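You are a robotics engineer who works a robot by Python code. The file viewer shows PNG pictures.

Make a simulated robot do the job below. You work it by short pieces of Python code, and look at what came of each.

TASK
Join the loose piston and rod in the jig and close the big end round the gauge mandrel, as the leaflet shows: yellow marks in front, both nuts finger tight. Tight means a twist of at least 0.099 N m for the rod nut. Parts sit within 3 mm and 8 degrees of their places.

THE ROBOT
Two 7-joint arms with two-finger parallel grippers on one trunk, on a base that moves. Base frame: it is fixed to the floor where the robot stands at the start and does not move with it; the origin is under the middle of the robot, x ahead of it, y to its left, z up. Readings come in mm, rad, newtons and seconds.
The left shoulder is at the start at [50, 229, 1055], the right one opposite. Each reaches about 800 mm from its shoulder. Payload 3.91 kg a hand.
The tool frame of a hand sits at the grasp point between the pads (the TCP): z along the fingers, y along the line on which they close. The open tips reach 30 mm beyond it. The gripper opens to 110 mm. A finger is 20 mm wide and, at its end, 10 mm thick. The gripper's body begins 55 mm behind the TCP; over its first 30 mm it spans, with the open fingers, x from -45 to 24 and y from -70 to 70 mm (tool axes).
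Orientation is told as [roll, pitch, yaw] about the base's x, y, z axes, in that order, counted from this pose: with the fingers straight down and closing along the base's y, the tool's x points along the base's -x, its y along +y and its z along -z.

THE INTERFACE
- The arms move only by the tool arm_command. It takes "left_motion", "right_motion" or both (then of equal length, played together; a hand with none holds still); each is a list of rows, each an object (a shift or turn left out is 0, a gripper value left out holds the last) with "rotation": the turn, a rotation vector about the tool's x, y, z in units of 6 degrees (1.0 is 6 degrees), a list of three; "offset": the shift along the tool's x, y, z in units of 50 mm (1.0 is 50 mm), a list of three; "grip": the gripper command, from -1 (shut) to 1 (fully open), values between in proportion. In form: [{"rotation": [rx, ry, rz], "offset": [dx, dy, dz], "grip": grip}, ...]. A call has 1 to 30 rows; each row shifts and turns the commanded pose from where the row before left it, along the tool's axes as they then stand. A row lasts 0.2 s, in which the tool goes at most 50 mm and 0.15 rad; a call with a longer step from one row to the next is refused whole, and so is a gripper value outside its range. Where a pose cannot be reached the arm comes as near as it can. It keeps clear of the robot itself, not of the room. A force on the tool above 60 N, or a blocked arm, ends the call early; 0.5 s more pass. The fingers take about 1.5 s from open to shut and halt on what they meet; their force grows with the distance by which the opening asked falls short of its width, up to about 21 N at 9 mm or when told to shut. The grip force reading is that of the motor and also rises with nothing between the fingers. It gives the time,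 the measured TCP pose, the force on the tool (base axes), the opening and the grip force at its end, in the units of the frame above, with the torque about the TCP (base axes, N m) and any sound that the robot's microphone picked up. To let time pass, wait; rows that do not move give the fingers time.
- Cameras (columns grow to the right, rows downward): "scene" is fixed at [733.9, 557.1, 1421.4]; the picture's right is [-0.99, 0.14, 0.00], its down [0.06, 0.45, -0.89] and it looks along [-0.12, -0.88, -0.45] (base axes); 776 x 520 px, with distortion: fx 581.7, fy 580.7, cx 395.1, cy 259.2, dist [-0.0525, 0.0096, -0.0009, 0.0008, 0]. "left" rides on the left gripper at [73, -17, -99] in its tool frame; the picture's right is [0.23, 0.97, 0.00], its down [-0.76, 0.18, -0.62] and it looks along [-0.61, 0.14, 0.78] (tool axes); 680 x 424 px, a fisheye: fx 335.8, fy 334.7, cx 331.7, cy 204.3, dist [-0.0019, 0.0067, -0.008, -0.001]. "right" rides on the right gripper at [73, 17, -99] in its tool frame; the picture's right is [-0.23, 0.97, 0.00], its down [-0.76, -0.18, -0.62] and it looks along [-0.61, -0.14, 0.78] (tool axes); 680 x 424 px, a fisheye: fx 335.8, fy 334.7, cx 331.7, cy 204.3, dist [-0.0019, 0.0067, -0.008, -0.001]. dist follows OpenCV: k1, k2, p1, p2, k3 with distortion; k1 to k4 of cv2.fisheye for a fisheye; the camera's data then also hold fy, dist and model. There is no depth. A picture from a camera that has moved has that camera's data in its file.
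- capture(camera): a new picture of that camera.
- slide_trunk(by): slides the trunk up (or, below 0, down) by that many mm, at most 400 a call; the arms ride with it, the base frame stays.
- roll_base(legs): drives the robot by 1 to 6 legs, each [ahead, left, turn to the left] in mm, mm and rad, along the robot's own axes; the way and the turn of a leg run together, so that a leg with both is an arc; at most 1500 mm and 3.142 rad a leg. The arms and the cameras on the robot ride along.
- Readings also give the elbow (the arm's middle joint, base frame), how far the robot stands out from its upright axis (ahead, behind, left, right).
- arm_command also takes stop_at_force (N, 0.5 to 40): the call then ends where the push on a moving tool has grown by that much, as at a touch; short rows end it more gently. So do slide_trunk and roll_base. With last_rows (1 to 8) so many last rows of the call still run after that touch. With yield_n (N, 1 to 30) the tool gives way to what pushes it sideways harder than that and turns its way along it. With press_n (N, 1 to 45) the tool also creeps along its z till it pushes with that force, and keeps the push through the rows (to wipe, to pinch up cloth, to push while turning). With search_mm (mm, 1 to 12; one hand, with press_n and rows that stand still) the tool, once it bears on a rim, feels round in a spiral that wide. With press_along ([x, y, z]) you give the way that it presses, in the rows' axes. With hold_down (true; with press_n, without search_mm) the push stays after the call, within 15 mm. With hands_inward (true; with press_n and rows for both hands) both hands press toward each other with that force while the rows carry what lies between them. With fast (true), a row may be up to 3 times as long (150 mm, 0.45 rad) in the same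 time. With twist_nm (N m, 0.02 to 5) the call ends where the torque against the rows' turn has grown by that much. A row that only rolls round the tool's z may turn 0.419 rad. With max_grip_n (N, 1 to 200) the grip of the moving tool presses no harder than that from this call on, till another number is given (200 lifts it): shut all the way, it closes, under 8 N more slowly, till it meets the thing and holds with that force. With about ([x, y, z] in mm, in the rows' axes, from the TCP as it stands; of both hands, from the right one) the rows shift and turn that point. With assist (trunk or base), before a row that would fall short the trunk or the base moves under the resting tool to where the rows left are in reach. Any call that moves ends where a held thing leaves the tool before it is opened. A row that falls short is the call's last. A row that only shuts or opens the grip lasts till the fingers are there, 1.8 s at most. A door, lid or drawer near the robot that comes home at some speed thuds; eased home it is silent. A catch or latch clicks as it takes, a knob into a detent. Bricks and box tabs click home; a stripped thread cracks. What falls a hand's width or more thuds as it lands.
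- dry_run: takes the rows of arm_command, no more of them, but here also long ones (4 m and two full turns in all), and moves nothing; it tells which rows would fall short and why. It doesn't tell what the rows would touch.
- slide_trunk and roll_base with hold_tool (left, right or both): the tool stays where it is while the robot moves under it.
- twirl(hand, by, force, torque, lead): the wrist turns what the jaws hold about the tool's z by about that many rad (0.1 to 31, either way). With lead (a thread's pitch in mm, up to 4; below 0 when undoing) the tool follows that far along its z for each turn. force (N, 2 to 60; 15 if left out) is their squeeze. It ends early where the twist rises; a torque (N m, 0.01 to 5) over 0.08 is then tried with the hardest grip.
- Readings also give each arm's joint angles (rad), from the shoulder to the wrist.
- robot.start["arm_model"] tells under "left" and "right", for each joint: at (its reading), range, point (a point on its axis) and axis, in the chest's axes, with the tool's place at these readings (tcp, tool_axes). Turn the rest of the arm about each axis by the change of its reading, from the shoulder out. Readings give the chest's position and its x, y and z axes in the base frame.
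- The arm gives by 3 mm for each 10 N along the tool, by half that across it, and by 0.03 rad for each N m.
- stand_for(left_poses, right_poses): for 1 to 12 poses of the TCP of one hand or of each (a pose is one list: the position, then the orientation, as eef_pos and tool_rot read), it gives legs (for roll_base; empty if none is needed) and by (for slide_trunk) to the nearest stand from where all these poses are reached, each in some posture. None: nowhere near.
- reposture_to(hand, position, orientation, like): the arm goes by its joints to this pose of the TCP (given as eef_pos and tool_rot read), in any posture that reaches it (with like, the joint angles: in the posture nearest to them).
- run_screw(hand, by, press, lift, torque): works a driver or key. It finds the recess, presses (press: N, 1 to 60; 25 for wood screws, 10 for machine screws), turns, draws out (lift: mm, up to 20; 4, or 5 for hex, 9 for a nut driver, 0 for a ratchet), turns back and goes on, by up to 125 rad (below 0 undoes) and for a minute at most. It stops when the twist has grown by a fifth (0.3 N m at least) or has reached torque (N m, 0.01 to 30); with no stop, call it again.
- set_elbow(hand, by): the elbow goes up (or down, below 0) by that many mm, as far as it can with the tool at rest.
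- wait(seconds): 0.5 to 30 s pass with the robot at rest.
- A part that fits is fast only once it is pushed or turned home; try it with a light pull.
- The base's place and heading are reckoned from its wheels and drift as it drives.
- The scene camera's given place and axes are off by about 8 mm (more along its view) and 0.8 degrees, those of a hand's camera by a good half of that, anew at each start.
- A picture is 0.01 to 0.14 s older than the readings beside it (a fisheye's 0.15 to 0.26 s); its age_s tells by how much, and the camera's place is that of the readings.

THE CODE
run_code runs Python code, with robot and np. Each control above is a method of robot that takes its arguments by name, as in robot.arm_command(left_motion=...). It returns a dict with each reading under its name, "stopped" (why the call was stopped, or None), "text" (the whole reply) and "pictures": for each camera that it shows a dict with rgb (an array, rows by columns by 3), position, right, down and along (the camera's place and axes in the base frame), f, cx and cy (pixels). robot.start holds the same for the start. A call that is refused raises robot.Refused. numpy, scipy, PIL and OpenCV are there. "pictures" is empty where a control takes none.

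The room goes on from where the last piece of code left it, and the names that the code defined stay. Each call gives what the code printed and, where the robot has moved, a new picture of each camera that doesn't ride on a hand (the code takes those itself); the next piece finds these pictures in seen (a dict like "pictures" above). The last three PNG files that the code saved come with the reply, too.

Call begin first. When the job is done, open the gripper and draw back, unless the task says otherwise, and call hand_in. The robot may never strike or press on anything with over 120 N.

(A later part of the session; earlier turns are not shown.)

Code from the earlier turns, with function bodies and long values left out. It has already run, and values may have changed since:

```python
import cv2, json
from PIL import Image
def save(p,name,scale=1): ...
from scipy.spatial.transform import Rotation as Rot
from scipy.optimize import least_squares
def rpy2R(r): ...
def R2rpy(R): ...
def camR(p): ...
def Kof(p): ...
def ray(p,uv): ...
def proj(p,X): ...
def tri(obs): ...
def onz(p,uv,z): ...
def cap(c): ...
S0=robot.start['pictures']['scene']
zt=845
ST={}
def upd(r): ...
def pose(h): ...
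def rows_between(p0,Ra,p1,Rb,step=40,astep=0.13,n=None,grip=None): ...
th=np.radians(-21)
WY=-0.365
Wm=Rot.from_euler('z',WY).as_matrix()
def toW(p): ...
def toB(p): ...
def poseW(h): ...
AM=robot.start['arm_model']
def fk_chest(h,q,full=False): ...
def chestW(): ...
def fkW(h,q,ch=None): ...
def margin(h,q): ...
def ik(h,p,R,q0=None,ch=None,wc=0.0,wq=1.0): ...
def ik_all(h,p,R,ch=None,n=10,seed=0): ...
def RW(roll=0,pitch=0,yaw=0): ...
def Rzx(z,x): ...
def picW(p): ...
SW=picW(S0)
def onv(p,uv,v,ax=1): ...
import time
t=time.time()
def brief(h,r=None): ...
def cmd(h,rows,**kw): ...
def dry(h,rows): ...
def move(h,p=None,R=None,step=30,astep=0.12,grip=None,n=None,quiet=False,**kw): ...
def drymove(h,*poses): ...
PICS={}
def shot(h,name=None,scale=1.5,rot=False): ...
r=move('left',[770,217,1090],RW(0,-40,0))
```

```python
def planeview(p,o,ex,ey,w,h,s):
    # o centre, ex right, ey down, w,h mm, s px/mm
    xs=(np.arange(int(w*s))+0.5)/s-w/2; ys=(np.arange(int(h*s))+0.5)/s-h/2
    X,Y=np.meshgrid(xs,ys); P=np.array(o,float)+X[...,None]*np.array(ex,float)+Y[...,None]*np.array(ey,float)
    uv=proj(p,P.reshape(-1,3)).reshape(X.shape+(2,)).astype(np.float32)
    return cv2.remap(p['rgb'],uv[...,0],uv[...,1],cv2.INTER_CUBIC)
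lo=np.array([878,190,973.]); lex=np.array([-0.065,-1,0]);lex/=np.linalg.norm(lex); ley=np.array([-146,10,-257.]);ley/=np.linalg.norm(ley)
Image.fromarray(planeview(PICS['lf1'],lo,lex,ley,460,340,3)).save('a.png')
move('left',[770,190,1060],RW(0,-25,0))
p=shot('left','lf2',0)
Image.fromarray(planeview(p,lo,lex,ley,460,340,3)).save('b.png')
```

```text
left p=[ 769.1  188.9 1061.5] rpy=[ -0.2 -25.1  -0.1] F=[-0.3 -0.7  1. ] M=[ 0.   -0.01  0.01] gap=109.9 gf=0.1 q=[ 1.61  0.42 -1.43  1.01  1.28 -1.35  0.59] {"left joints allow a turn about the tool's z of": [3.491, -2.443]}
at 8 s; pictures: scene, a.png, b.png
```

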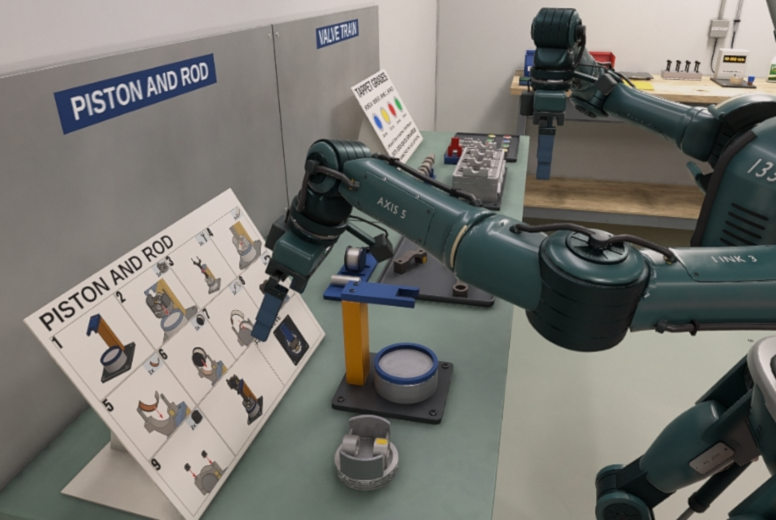

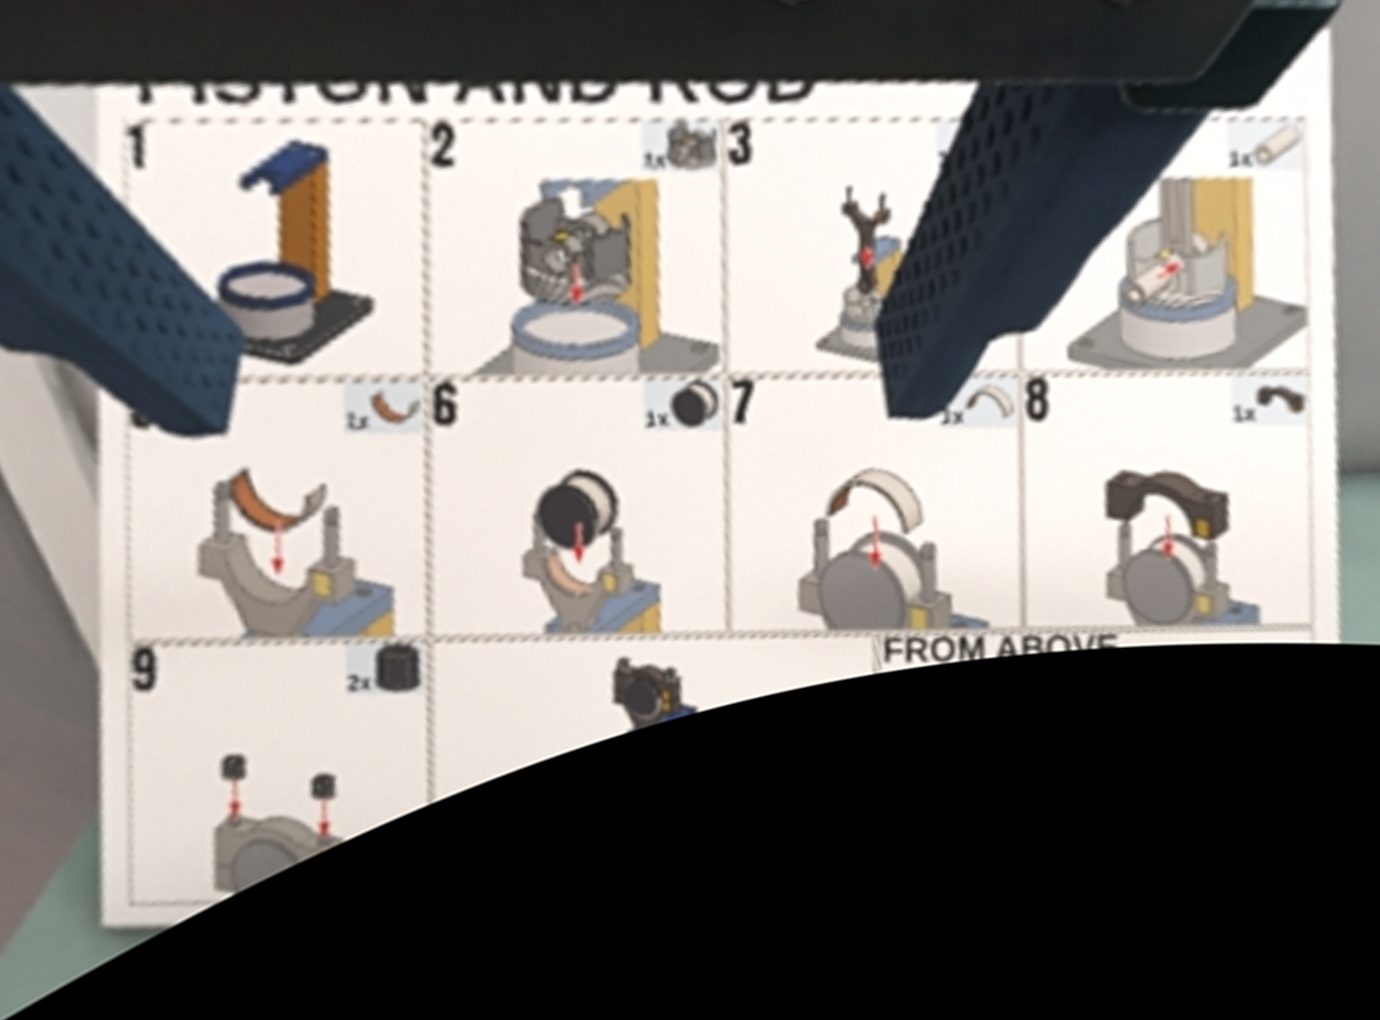

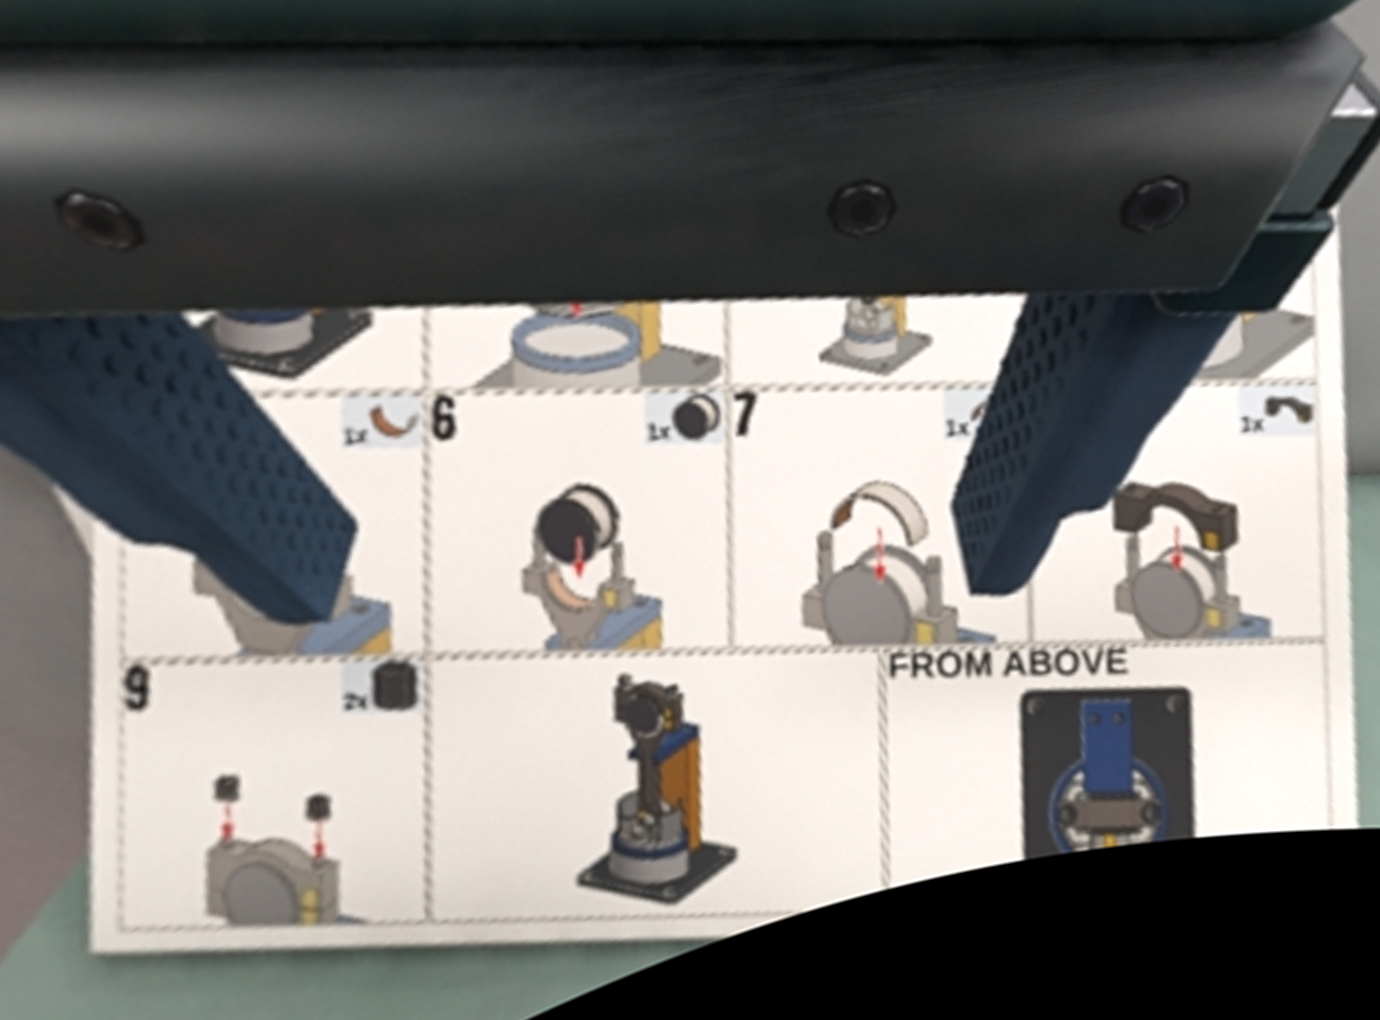

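```python
move('left',[700,230,1090],RW(0,0,0))
shot('left','l1',2)
move('right',[640,-350,1030],RW(0,0,0))
shot('right','r1',2)
move('right',[740,-260,1010],RW(0,-20,0))
shot('right','r2',2)
```

```text
left p=[ 702.2  231.4 1090.3] rpy=[-0.2 -0.4  0.3] F=[ 0.3 -0.3  0.2] M=[-0.02 -0.01  0.02] gap=109.9 gf=0.0 q=[ 1.68  0.42 -1.38  0.87  1.5  -1.81  0.45] {"left joints allow a turn about the tool's z of": [3.316, -2.443]}
right p=[ 640.2 -351.1 1030.7] rpy=[-0.   0.1  0.3] F=[-0.2 -0.6 -0.8] M=[ 0.01  0.   -0.02] gap=110.1 gf=0.0 q=[ 1.65  0.87 -1.55  1.27 -1.54  1.66 -2.74] {"right joints allow a turn about the tool's z of": [5.76, -0.175]}
right p=[ 741.1 -260.  1010.5] rpy=[ -0.2 -20.1  -0.2] F=[ 0.7 -0.2  0.1] M=[-0.01  0.03  0.01] gap=110.1 gf=0.1 q=[ 1.58  0.63 -1.55  1.15 -1.76  1.3  -2.59] {"right joints allow a turn about the tool's z of": [5.585, -0.349]}
at 13 s; pictures: scene, l1.png, r1.png, r2.png
```

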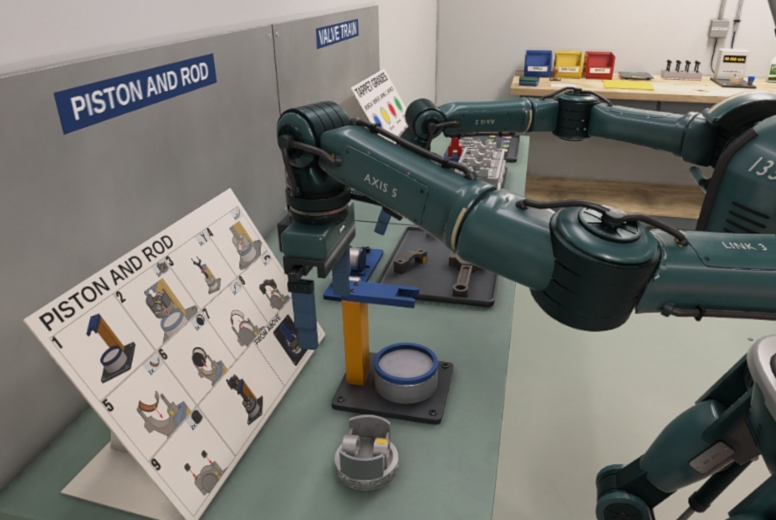

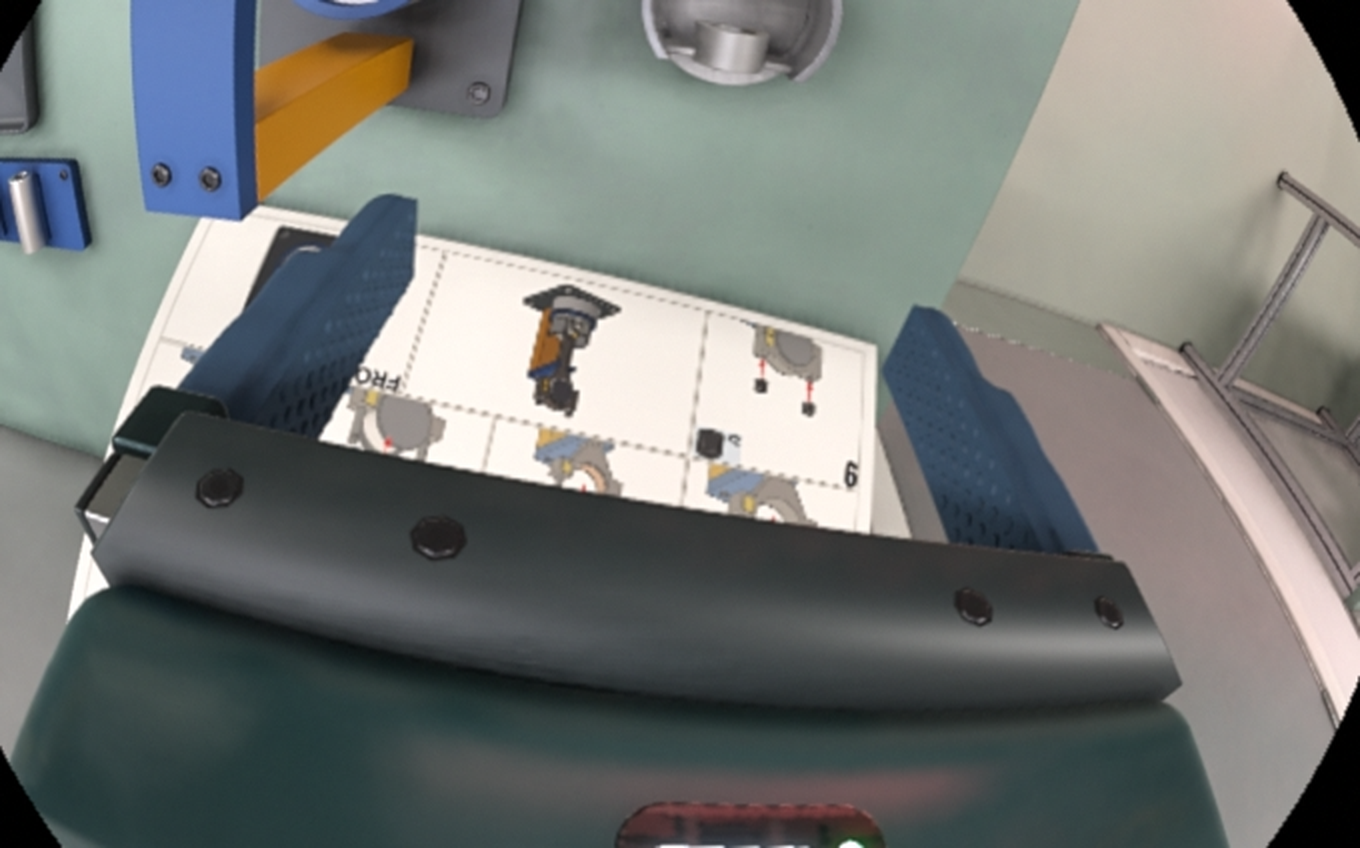

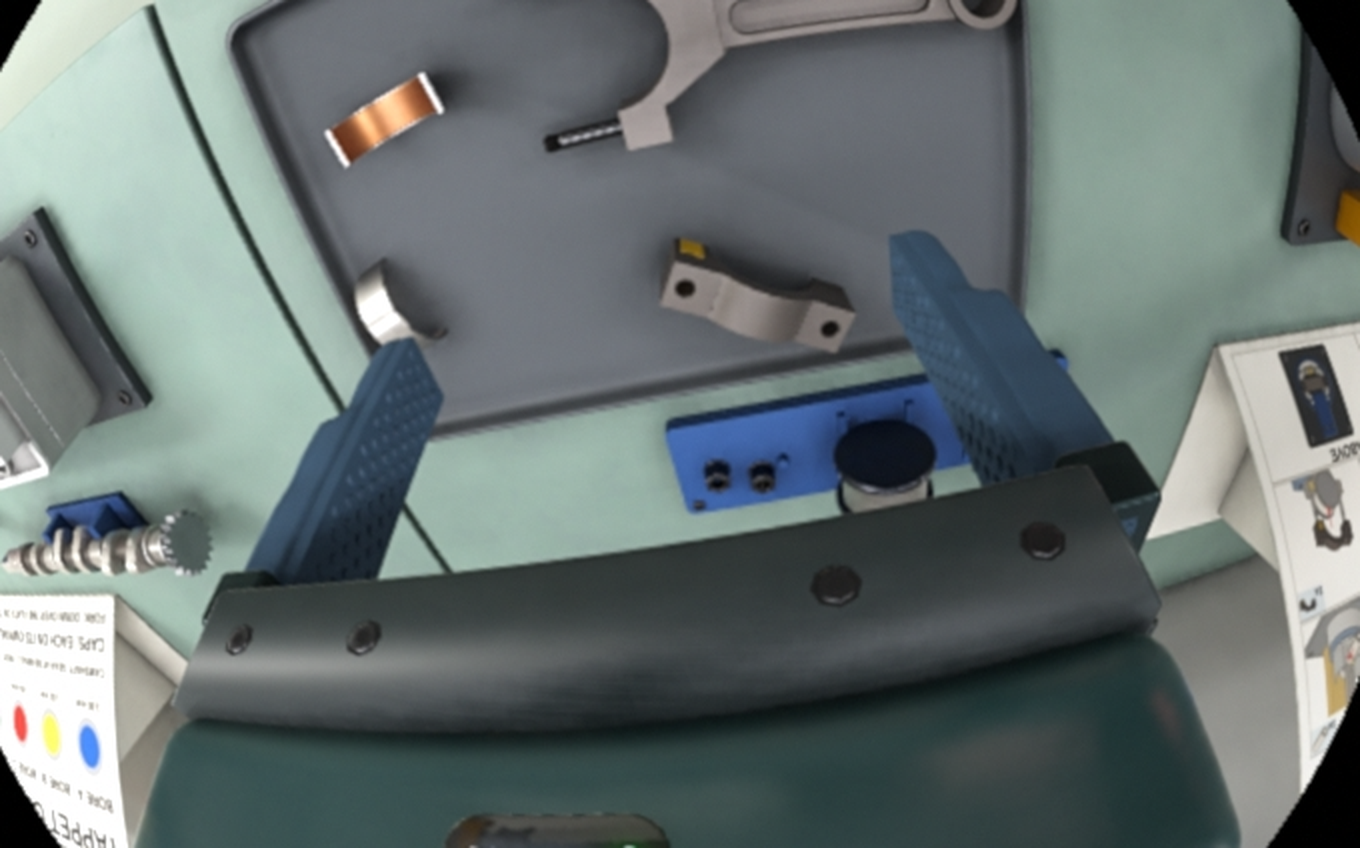

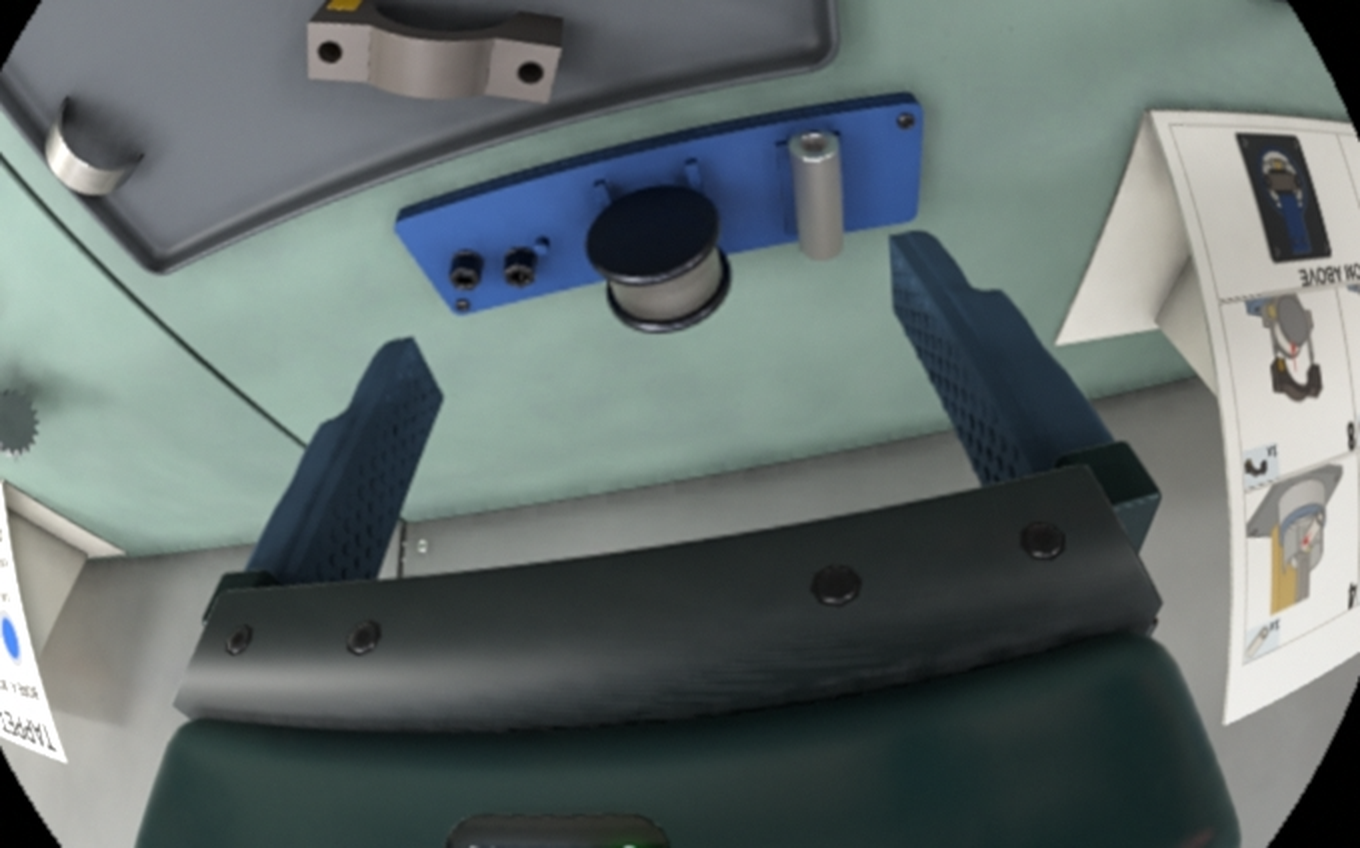

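```python
for uv in [(598,490),(600,470),(610,500),(690,258),(693,175)]:
    print(uv,onv(SW,uv,60),onv(SW,uv,0))
def B(p,R): return list(toB(p))+list(R2rpy(Wm@R))
def camup(t,yaw=0): # tool pointing forward, t deg below level, camera on top
    t=np.radians(t); return Rot.from_euler('z',np.radians(yaw)).as_matrix()@Rzx([np.cos(t),0,-np.sin(t)],[np.sin(t),0,np.cos(t)])
tests={'left':[([641,272,890],camup(30)),([610,84,930],camup(30)),([610,84,1070],RW(0,0,0))],
'right':[([560,-290,870],RW(0,0,90)),([610,84,970],camup(0)),([780,-160,875],RW(0,-45,0)),([560,84,920],RW(0,-45,0)),([780,-160,875],camup(45)),([560,84,920],camup(45)),([790,-340,885],RW(0,0,0)),([610,117,1100],RW(0,0,0)),([680,-480,885],RW(0,0,-60))]}
ch=(np.array([200,0,1175.]),np.eye(3))
for h in tests:
    for p,R in tests[h]:
        qs=ik_all(h,np.array(p,float),R,ch,n=6)
        print(h,p,np.degrees(R2rpy(R)).round())
        for q in qs[:2]: print('    ',q.round(2),round(margin(h,q).min(),2),fkW(h,q,ch)[2][3].round())
```

```text
(598, 490) [312.145  60.    657.902] [297.647  -0.    594.486]
(600, 470) [316.355  60.    702.825] [302.206   0.    643.139]
(610, 500) [289.973  60.    639.5  ] [273.633   0.    574.555]
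(690, 258) [ 266.533   60.    1089.751] [ 248.246    0.    1062.204]
(693, 175) [ 286.52   60.   1199.22] [ 269.894    0.    1180.765]
left [641, 272, 890] [  0.  60. 180.]
     [ 0.27  1.16 -0.89  2.25 -0.16 -0.98 -1.74] 0.26 [ 299.  507. 1046.]
     [-0.17 -0.2   0.27  2.25  0.22 -1.04  2.75] 0.2 [216. 173. 871.]
left [610, 84, 930] [  0.  60. 180.]
     [-0.08  0.05 -0.63  2.3   2.57  1.3   0.52] 0.21 [240. 233. 865.]
     [ 0.21  0.35 -0.9   2.3  -0.45 -1.51 -2.25] 0.21 [323. 322. 888.]
left [610, 84, 1070] [0. 0. 0.]
     [ 1.94  0.53 -1.74  1.86 -1.26  1.51 -1.84] 0.5 [ 510.  367. 1273.]
     [ 1.94  0.53 -1.74  1.86  1.89 -1.51  1.3 ] 0.5 [ 510.  367. 1273.]
right [560, -290, 870] [ 0.  0. 90.]
     [ 0.8   1.17 -1.09  2.11 -1.93  1.51  2.45] 0.41 [ 354. -508. 1086.]
     [ 0.8   1.17 -1.09  2.11  1.21 -1.51 -0.69] 0.4 [ 354. -508. 1086.]
solution.py:74: UserWarning: Gimbal lock detected. Setting third angle to zero since it is not possible to uniquely determine all angles.
right [610, 84, 970] [180.  90.   0.]
     [ 0.48 -0.   -1.39  1.8   2.08  1.53  1.28] 0.4 [ 397. -208.  902.]
     [ 0.48 -0.   -1.39  1.8  -1.06 -1.53 -1.86] 0.4 [ 397. -208.  902.]
right [780, -160, 875] [  0. -45.   0.]
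     [ 0.62  0.48 -0.8   1.69  0.22 -1.24  0.81] 0.77 [ 426. -358.  954.]
     [ 1.56  0.58 -2.1   1.69 -2.6   0.91 -1.45] 0.26 [ 518. -386. 1162.]
right [560, 84, 920] [  0. -45.   0.]
     [ 1.58 -0.16 -1.98  1.94 -2.36  1.65 -0.91] 0.24 [ 553. -162. 1170.]
     [ 0.2  -0.23 -1.07  1.94 -0.63 -1.77  0.81] 0.17 [ 318. -140.  885.]
right [780, -160, 875] [  0.  45. 180.]
     [ 1.    0.65 -1.33  1.69  0.39 -1.13 -1.95] 0.82 [ 470. -402. 1039.]
     [ 0.69  0.52 -0.89  1.69  0.25 -1.22 -2.25] 0.75 [ 435. -370.  969.]
right [560, 84, 920] [  0.  45. 180.]
     [ 1.51 -0.13 -1.94  1.94  0.72 -1.7  -0.97] 0.27 [ 554. -171. 1150.]
     [ 1.58 -0.16 -1.98  1.94 -2.36  1.65  2.23] 0.24 [ 553. -162. 1170.]
right [790, -340, 885] [0. 0. 0.]
     [ 1.45  0.67 -1.71  0.95  1.62 -1.34  0.29] 0.66 [ 504. -405. 1142.]
     [ 1.14  0.61 -1.02  0.95  1.12 -1.6   0.24] 0.41 [ 494. -393. 1075.]
right [610, 117, 1100] [0. 0. 0.]
     [ 1.97 -0.12 -1.69  1.29  2.   -1.53  1.37] 0.29 [ 532. -173. 1293.]
     [ 1.97 -0.12 -1.69  1.29 -1.14  1.53 -1.77] 0.29 [ 532. -173. 1293.]
right [680, -480, 885] [  0.   0. -60.]
     [ 1.24  1.16 -1.43  1.31 -1.66  1.39 -1.94] 0.62 [ 386. -505. 1132.]
     [ 0.98  1.12 -1.02  1.31 -1.81  1.51 -1.96] 0.5 [ 381. -500. 1099.]
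at 13 s; pictures: none, as the robot has not moved
```

```python
import warnings; warnings.filterwarnings('ignore')
r=upd(robot.roll_base(legs=[[15,70,0]])); print(r['stopped'],chestW()[0],ST['robot x, y, heading'])
views=[([640,230,1080],RW(0,0,0)),([600,170,1080],RW(0,0,0)),([610,190,1080],RW(0,0,-45)),([630,200,1085],RW(0,0,-90)),([620,150,1080],RW(0,0,45)),([640,150,1080],RW(0,0,90)),
([600,200,1060],RW(0,-25,0)),([590,130,1075],RW(0,-15,0)),([600,260,1040],RW(-20,-10,0))]
for i,(p,R) in enumerate(views):
    move('left',p,R); robot.wait(seconds=0.5)
    shot('left',f'cl{i}',0)
def sheet(names,fn,cols=3,scale=1):
    ims=[PICS[n]['rgb'] if isinstance(n,str) else n for n in names]
    h=max(i.shape[0] for i in ims);w=max(i.shape[1] for i in ims)
    rows=(len(ims)+cols-1)//cols
    S=np.zeros((rows*h,cols*w,3),np.uint8)
    for k,im in enumerate(ims): S[k//cols*h:k//cols*h+im.shape[0],k%cols*w:k%cols*w+im.shape[1]]=im
    im=Image.fromarray(S)
    if scale!=1: im=im.resize((int(im.width*scale),int(im.height*scale)),Image.LANCZOS)
    im.save(fn)
sheet([f'cl{i}' for i in range(9)],'a.png')
```

```text
None [ 104.919   71.137 1176.   ] [121.7, 28.6, -0.365]
left p=[ 640.1  232.3 1081. ] rpy=[ 0.1 -0.2 -0.2] F=[-0.2 -0.2 -0.4] M=[-0.02 -0.02 -0.01] gap=109.9 gf=0.0 q=[ 1.62  0.51 -1.34  1.36  1.56 -1.83  0.85] {"left joints allow a turn about the tool's z of": [3.84, -2.094]}
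left p=[ 598.5  170.  1080.6] rpy=[0.1 0.2 0.3] F=[0.2 1.1 0.6] M=[-0.02 -0.01  0.01] gap=109.9 gf=0.1 q=[ 1.68  0.44 -1.42  1.5   1.66 -1.78  1.07] {"left joints allow a turn about the tool's z of": [4.014, -1.92]}
left p=[ 613.1  188.8 1077.4] rpy=[ -0.3  -0.4 -45.1] F=[ 0.1 -0.5  0.5] M=[ 0.01 -0.01 -0.03] gap=109.9 gf=0.0 q=[ 1.67  0.48 -1.41  1.46  1.64 -1.78  0.21] {"left joints allow a turn about the tool's z of": [3.142, -2.793]}
left p=[ 629.6  200.9 1086.3] rpy=[ -0.1  -0.  -90.1] F=[ 0.3 -0.3 -0.3] M=[-0.01  0.03  0.01] gap=109.9 gf=0.0 q=[ 1.68  0.46 -1.4   1.38  1.62 -1.81 -0.64] {"left joints allow a turn about the tool's z of": [2.269, -3.665]}
left p=[ 618.2  148.2 1080.9] rpy=[ 0.3 -0.3 45.1] F=[ 0.2  0.2 -0.2] M=[-0.   -0.02  0.01] gap=109.9 gf=0.1 q=[ 1.7   0.35 -1.44  1.36  1.65 -1.77  1.81] {"left joints allow a turn about the tool's z of": [4.712, -1.222]}
left p=[ 639.8  150.9 1079.2] rpy=[ 0.2 -0.1 90.3] F=[ 0.3 -0.6  0.6] M=[ 0.02  0.01 -0.03] gap=109.9 gf=0.1 q=[ 1.69  0.31 -1.45  1.25  1.64 -1.76  2.52] {"left joints allow a turn about the tool's z of": [5.411, -0.524]}
left p=[ 600.5  199.4 1060.9] rpy=[ -0.2 -25.   -0.3] F=[-1.4 -0.2 -0.1] M=[0.01 0.01 0.01] gap=109.9 gf=0.1 q=[ 1.72  0.67 -1.57  1.92  1.3  -1.48  1.25] {"left joints allow a turn about the tool's z of": [4.189, -1.745]}
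left p=[ 591.1  130.9 1073.5] rpy=[ -0.  -15.2  -0. ] F=[-0.9  0.7 -0.5] M=[-0.03 -0.01  0.02] gap=109.9 gf=0.0 q=[ 1.73  0.43 -1.51  1.71  1.48 -1.6   1.28] {"left joints allow a turn about the tool's z of": [4.189, -1.745]}
left p=[ 599.9  258.9 1039.7] rpy=[-20.2  -9.8   0.1] F=[-0.4  0.1  0.9] M=[-0.04  0.   -0.01] gap=109.9 gf=0.0 q=[ 1.55  0.91 -1.4   1.76  1.7  -1.36  0.81] {"left joints allow a turn about the tool's z of": [3.84, -2.094]}
at 37 s; pictures: scene
```

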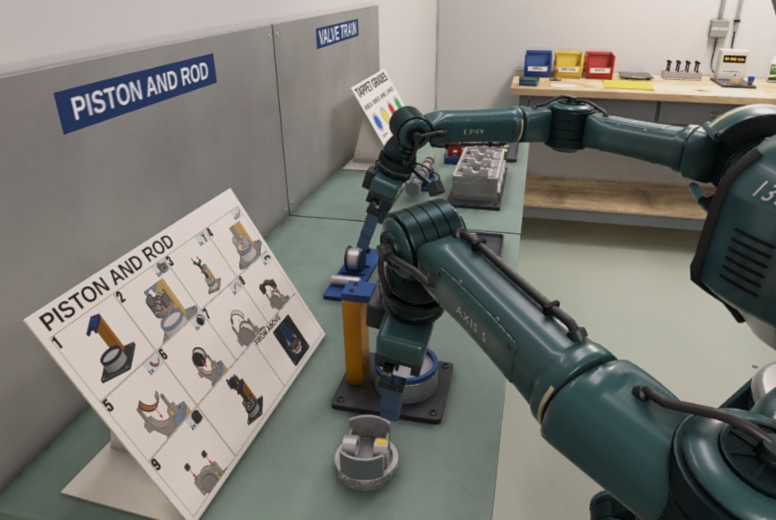

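View /workdir/runs/start0/a.png

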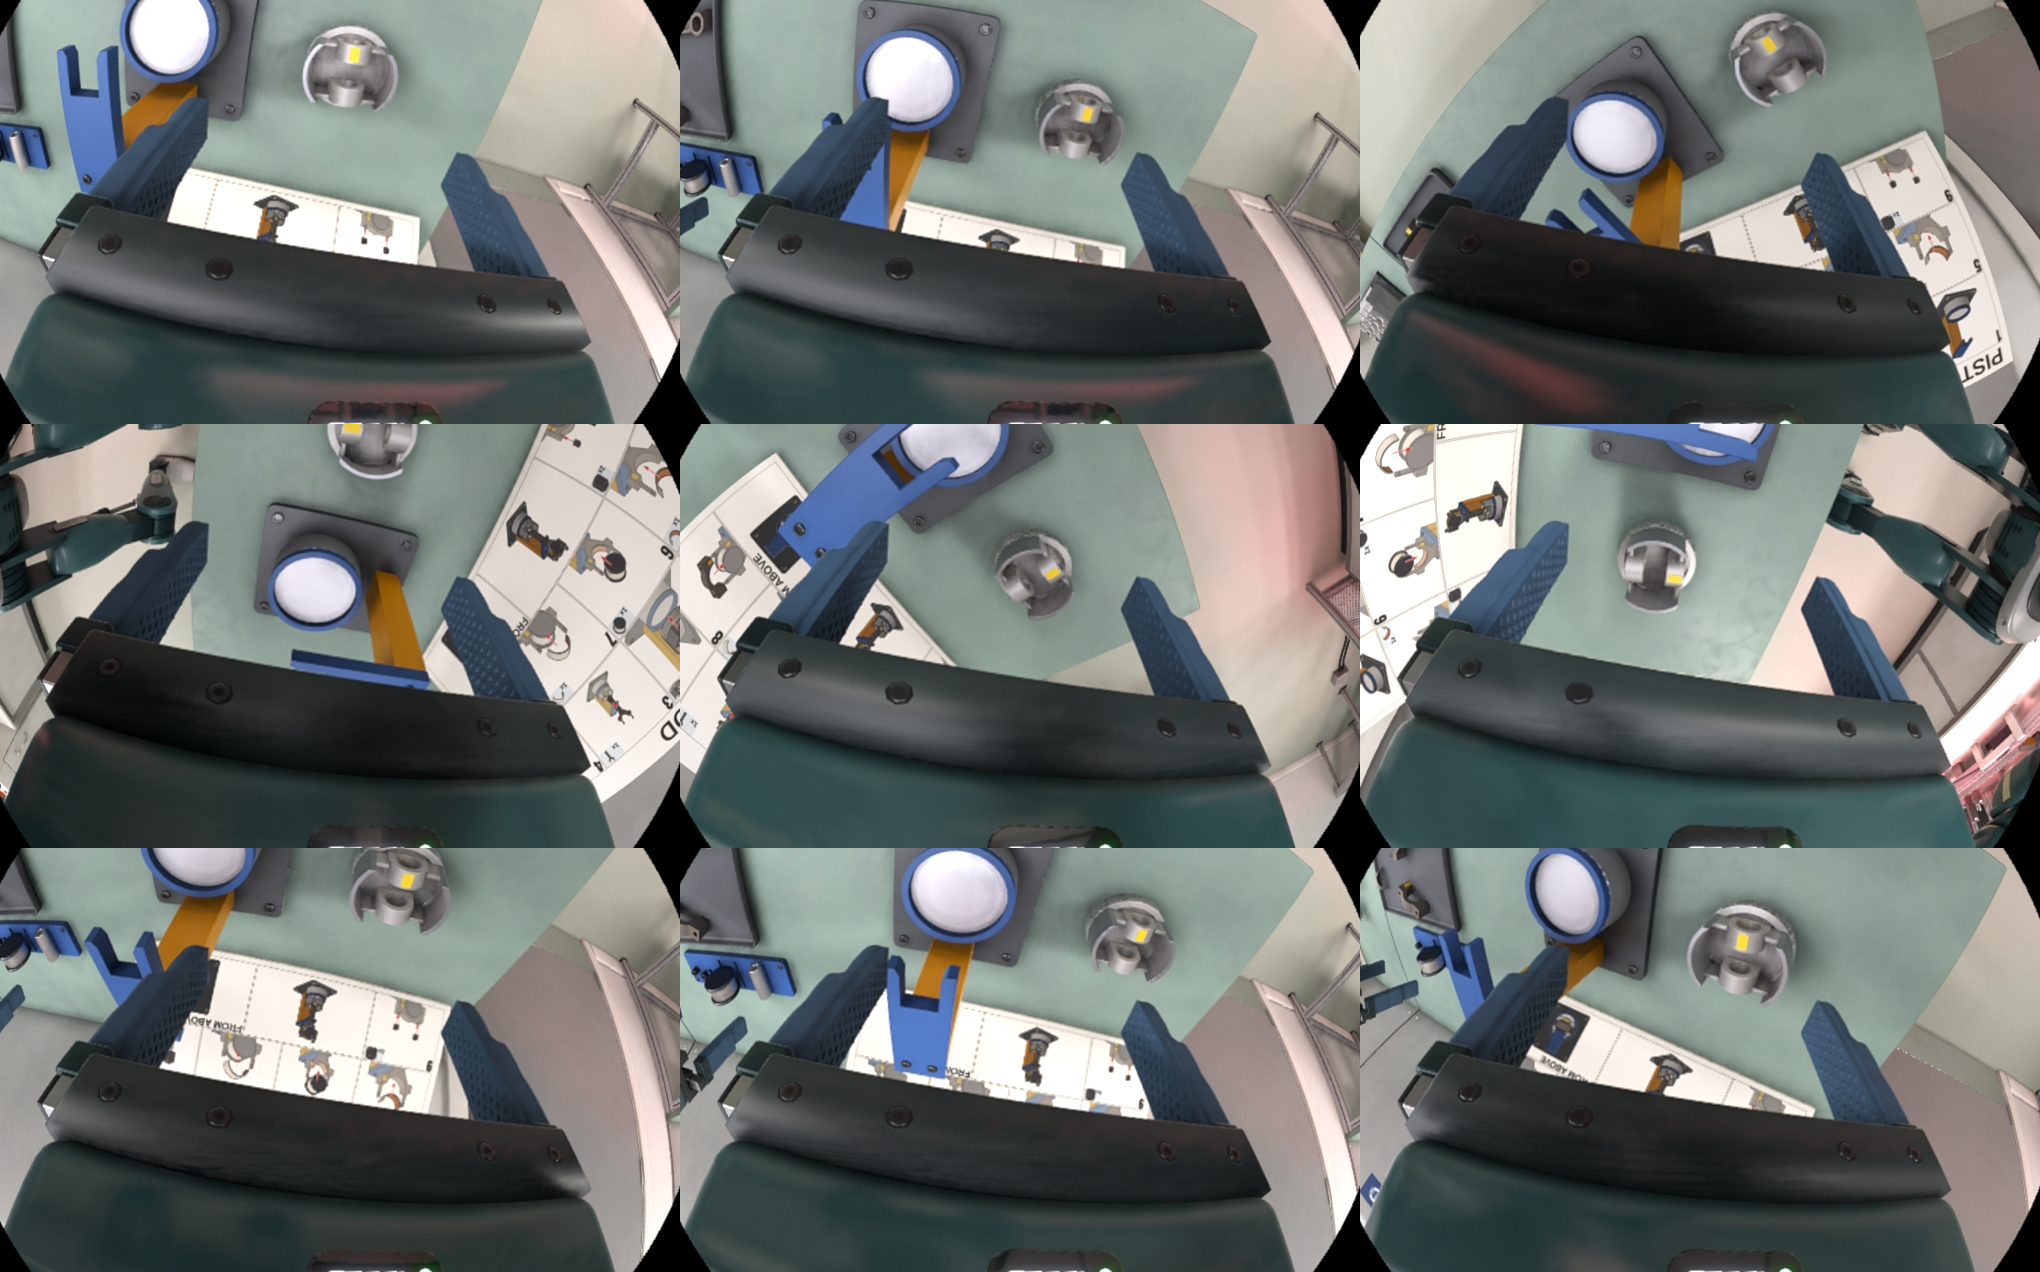

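```python
rec=[];ims=[]
for i in range(8):
    r=cmd('left',[{'offset':[0.2,0,0]},{'offset':[-0.2,0,0]}])
    a=poseW('left')
    upd(robot.wait(seconds=0.5)); b=poseW('left')
    p=shot('left'); ims.append(p)
    g=lambda im:cv2.cvtColor(im[40:160,320:450],cv2.COLOR_RGB2GRAY).astype(np.float32)
    w=np.eye(2,3,dtype=np.float32)
    _,w=cv2.findTransformECC(g(ims[0]['rgb']),g(p['rgb']),w,cv2.MOTION_TRANSLATION)
    print(a[0].round(1),b[0].round(1),np.degrees(R2rpy(b[1])).round(2),p['position'].round(1),w[:,2],np.round(ST['left_joint angles'],3))
```

```text
[ 599.3  258.9 1041.9] [ 599.4  258.8 1041.9] [-20.05  -9.68  -0.06] [ 509.5  276.1 1125.8] [-0. -0.] [ 1.55   0.909 -1.405  1.766  1.696 -1.347  0.817]
[ 599.4  258.8 1041.1] [ 599.2  258.7 1041.3] [-20.05  -9.68  -0.06] [ 510.4  276.4 1126.5] [-0.054  0.406] [ 1.545  0.909 -1.401  1.766  1.693 -1.349  0.819]
[ 599.   258.8 1041.3] [ 599.   259.  1041.1] [-20.11  -9.74  -0.06] [ 510.2  276.8 1126.3] [-0.475  0.51 ] [ 1.541  0.909 -1.396  1.768  1.691 -1.351  0.819]
[ 598.7  259.8 1040.8] [ 598.5  259.7 1040.8] [-20.05  -9.74  -0.17] [ 509.3  277.8 1125.7] [-1.585 -0.114] [ 1.538  0.911 -1.393  1.768  1.691 -1.354  0.815]
[ 598.9  259.7 1040.7] [ 599.1  259.6 1040.8] [-20.05  -9.74  -0.17] [ 509.8  277.8 1125.8] [-1.41  -0.548] [ 1.536  0.909 -1.388  1.765  1.689 -1.356  0.815]
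[ 599.   259.5 1040.4] [ 599.1  257.8 1039.2] [-20.05  -9.74  -0.17] [ 509.8  277.5 1125.3] [-1.223 -0.354] [ 1.532  0.909 -1.384  1.765  1.688 -1.356  0.815]
[ 599.9  259.3 1040.5] [ 599.7  259.5 1040.1] [-20.05  -9.74  -0.17] [ 509.8  277.6 1125.6] [-1.113 -0.527] [ 1.529  0.908 -1.381  1.765  1.686 -1.36   0.815]
[ 599.9  259.  1039.5] [ 599.8  258.7 1039.6] [-20.05  -9.74  -0.17] [ 509.2  277.4 1126.1] [-1.207 -0.083] [ 1.546  0.911 -1.401  1.768  1.695 -1.349  0.817]
at 47 s; pictures: scene
```

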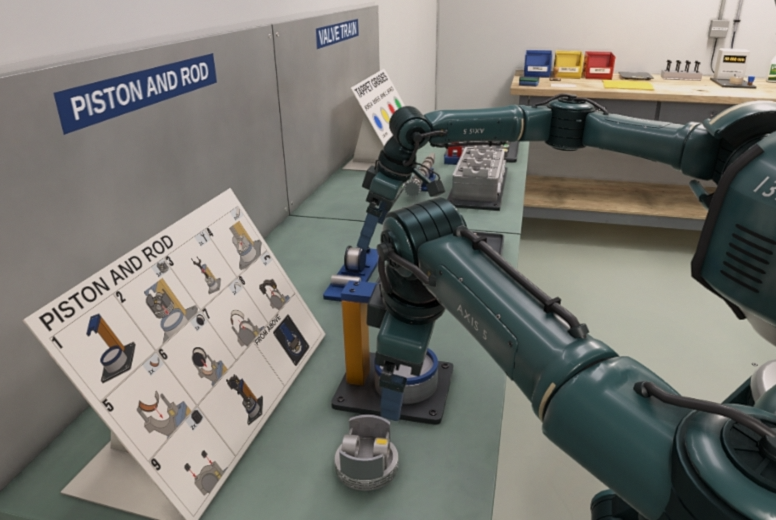

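```python
move('left',[600,340,1080],RW(0,0,0),quiet=True)
move('right',[720,-200,1060],RW(0,-15,0),quiet=True)
views=[([690,-210,1010],RW(0,-10,0)),([600,-300,1010],RW(0,0,0)),([520,-280,1020],RW(0,0,0)),([580,-320,1000],RW(0,0,45)),([600,-270,1010],RW(0,0,90)),([640,-230,1020],RW(0,0,135)),
([620,-40,1080],RW(0,0,90)),([590,20,1085],RW(0,0,45)),([580,40,1080],RW(0,-10,0)),([560,-20,1060],RW(20,-15,0)),([600,-60,1080],RW(0,0,0)),([600,-100,1060],RW(0,-20,20))]
for i,(p,R) in enumerate(views):
    move('right',p,R); robot.wait(seconds=0.5)
    shot('right',f'cr{i}',0)
sheet([f'cr{i}' for i in range(6)],'a.png',2)
sheet([f'cr{i}' for i in range(6,12)],'b.png',2)
```

```text
right p=[ 689.3 -210.2 1009.4] rpy=[-0.1 -9.9  0.3] F=[ 0.3 -0.2  0.2] M=[-0.01  0.01  0.01] gap=110.1 gf=0.0 q=[ 1.6   0.76 -1.54  1.34 -1.66  1.48 -2.57] {"right joints allow a turn about the tool's z of": [5.585, -0.349]}
right p=[ 600.7 -300.1 1011.5] rpy=[-0.   0.2 -0.4] F=[ 0.6  0.  -0.4] M=[ 0.01 -0.02 -0.01] gap=110.1 gf=0.1 q=[ 1.6   1.07 -1.52  1.54 -1.56  1.65 -2.66] {"right joints allow a turn about the tool's z of": [5.585, -0.349]}
right p=[ 519.1 -280.4 1018.4] rpy=[ 0.3 -0.2  0.3] F=[-0.1  0.6 -0.3] M=[ 0.02  0.03 -0.03] gap=110.1 gf=0.0 q=[ 1.6   1.27 -1.5   1.92 -1.53  1.66 -2.49] {"right joints allow a turn about the tool's z of": [5.411, -0.524]}
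right p=[ 550.9 -302.8 1009.7] rpy=[ 0.2  0.2 23.8] F=[ 0.5  1.2 -0.4] M=[-0.02 -0.01  0.  ] gap=110.1 gf=0.1 q=[ 1.57  1.21 -1.5   1.75 -1.56  1.64 -3.01] {'right hand out of reach, approached as far as the arm can': 'row 4 (row 4: joint 7 at its end (1 is at the shoulder); short by 3.0 mm and 0.035 rad)', "right joints allow a turn about the tool's z of": [5.934, 0.0]}
right p=[ 550.4 -300.5 1009.7] rpy=[-0.3  0.3 24.1] F=[0.8 0.4 0.1] M=[0.03 0.   0.  ] gap=110.1 gf=0.1 q=[ 1.57  1.21 -1.5   1.76 -1.57  1.64 -3.01] {'right hand out of reach, approached as far as the arm can': 'row 1 (row 1: joint 7 at its end (1 is at the shoulder); short by 6.0 mm and 0.105 rad)', "right joints allow a turn about the tool's z of": [5.934, 0.0]}
right p=[ 550.6 -300.2 1009.5] rpy=[-0.3  0.3 24.2] F=[-0.6  0.7  0.1] M=[-0.03  0.02  0.02] gap=110.1 gf=0.2 q=[ 1.56  1.21 -1.48  1.76 -1.57  1.65 -3.  ] {'right hand out of reach, approached as far as the arm can': 'row 1 (row 1: joint 7 at its end (1 is at the shoulder); short by 7.0 mm and 0.105 rad)', "right joints allow a turn about the tool's z of": [5.934, 0.0]}
right p=[ 551.6 -290.2 1011.6] rpy=[-0.4  0.3 26.2] F=[ 0.4 -0.5  0.4] M=[ 0.    0.   -0.02] gap=110.1 gf=0.1 q=[ 1.56  1.19 -1.46  1.77 -1.56  1.67 -3.01] {'right hand out of reach, approached as far as the arm can': 'row 1 (row 1: joint 7 at its end (1 is at the shoulder); short by 17.0 mm and 0.087 rad)', "right joints allow a turn about the tool's z of": [5.934, 0.0]}
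right p=[ 590.5   21.4 1084.9] rpy=[-0.5  0.  44.7] F=[-0.5  0.  -0.4] M=[ 0.06 -0.02  0.02] gap=110.1 gf=0.2 q=[ 1.68  0.33 -1.41  1.47 -1.5   1.78 -2.76] {"right joints allow a turn about the tool's z of": [5.76, -0.175]}
right p=[ 580.8   39.4 1080.4] rpy=[-0.  -9.9  0.2] F=[-0.5  0.5  0.8] M=[-0.01  0.03 -0.01] gap=110.1 gf=0.1 q=[ 1.69  0.34 -1.43  1.63 -1.62  1.69 -1.85] {"right joints allow a turn about the tool's z of": [4.887, -1.047]}
right p=[ 559.2  -19.4 1057.9] rpy=[ 20.3 -14.9   0.1] F=[ 0.8 -0.3  0.8] M=[-0.01  0.02 -0.01] gap=110.1 gf=0.1 q=[ 1.5   0.75 -1.31  1.98 -1.65  1.37 -1.96] {"right joints allow a turn about the tool's z of": [4.887, -1.047]}
right p=[ 600.7  -60.5 1081.4] rpy=[-0.2  0.2  0. ] F=[ 0.5 -0.5  0.3] M=[-0.02  0.05  0.01] gap=110.1 gf=0.1 q=[ 1.66  0.55 -1.4   1.55 -1.5   1.79 -2.12] {"right joints allow a turn about the tool's z of": [5.061, -0.873]}
right p=[ 597.9 -100.1 1058.9] rpy=[  0.2 -20.1  20.1] F=[1.  0.3 0. ] M=[ 0.01 -0.01  0.  ] gap=110.1 gf=0.1 q=[ 1.61  0.84 -1.4   1.9  -1.71  1.48 -2.43] {"right joints allow a turn about the tool's z of": [5.411, -0.524]}
at 70 s; pictures: scene, a.png, b.png
```

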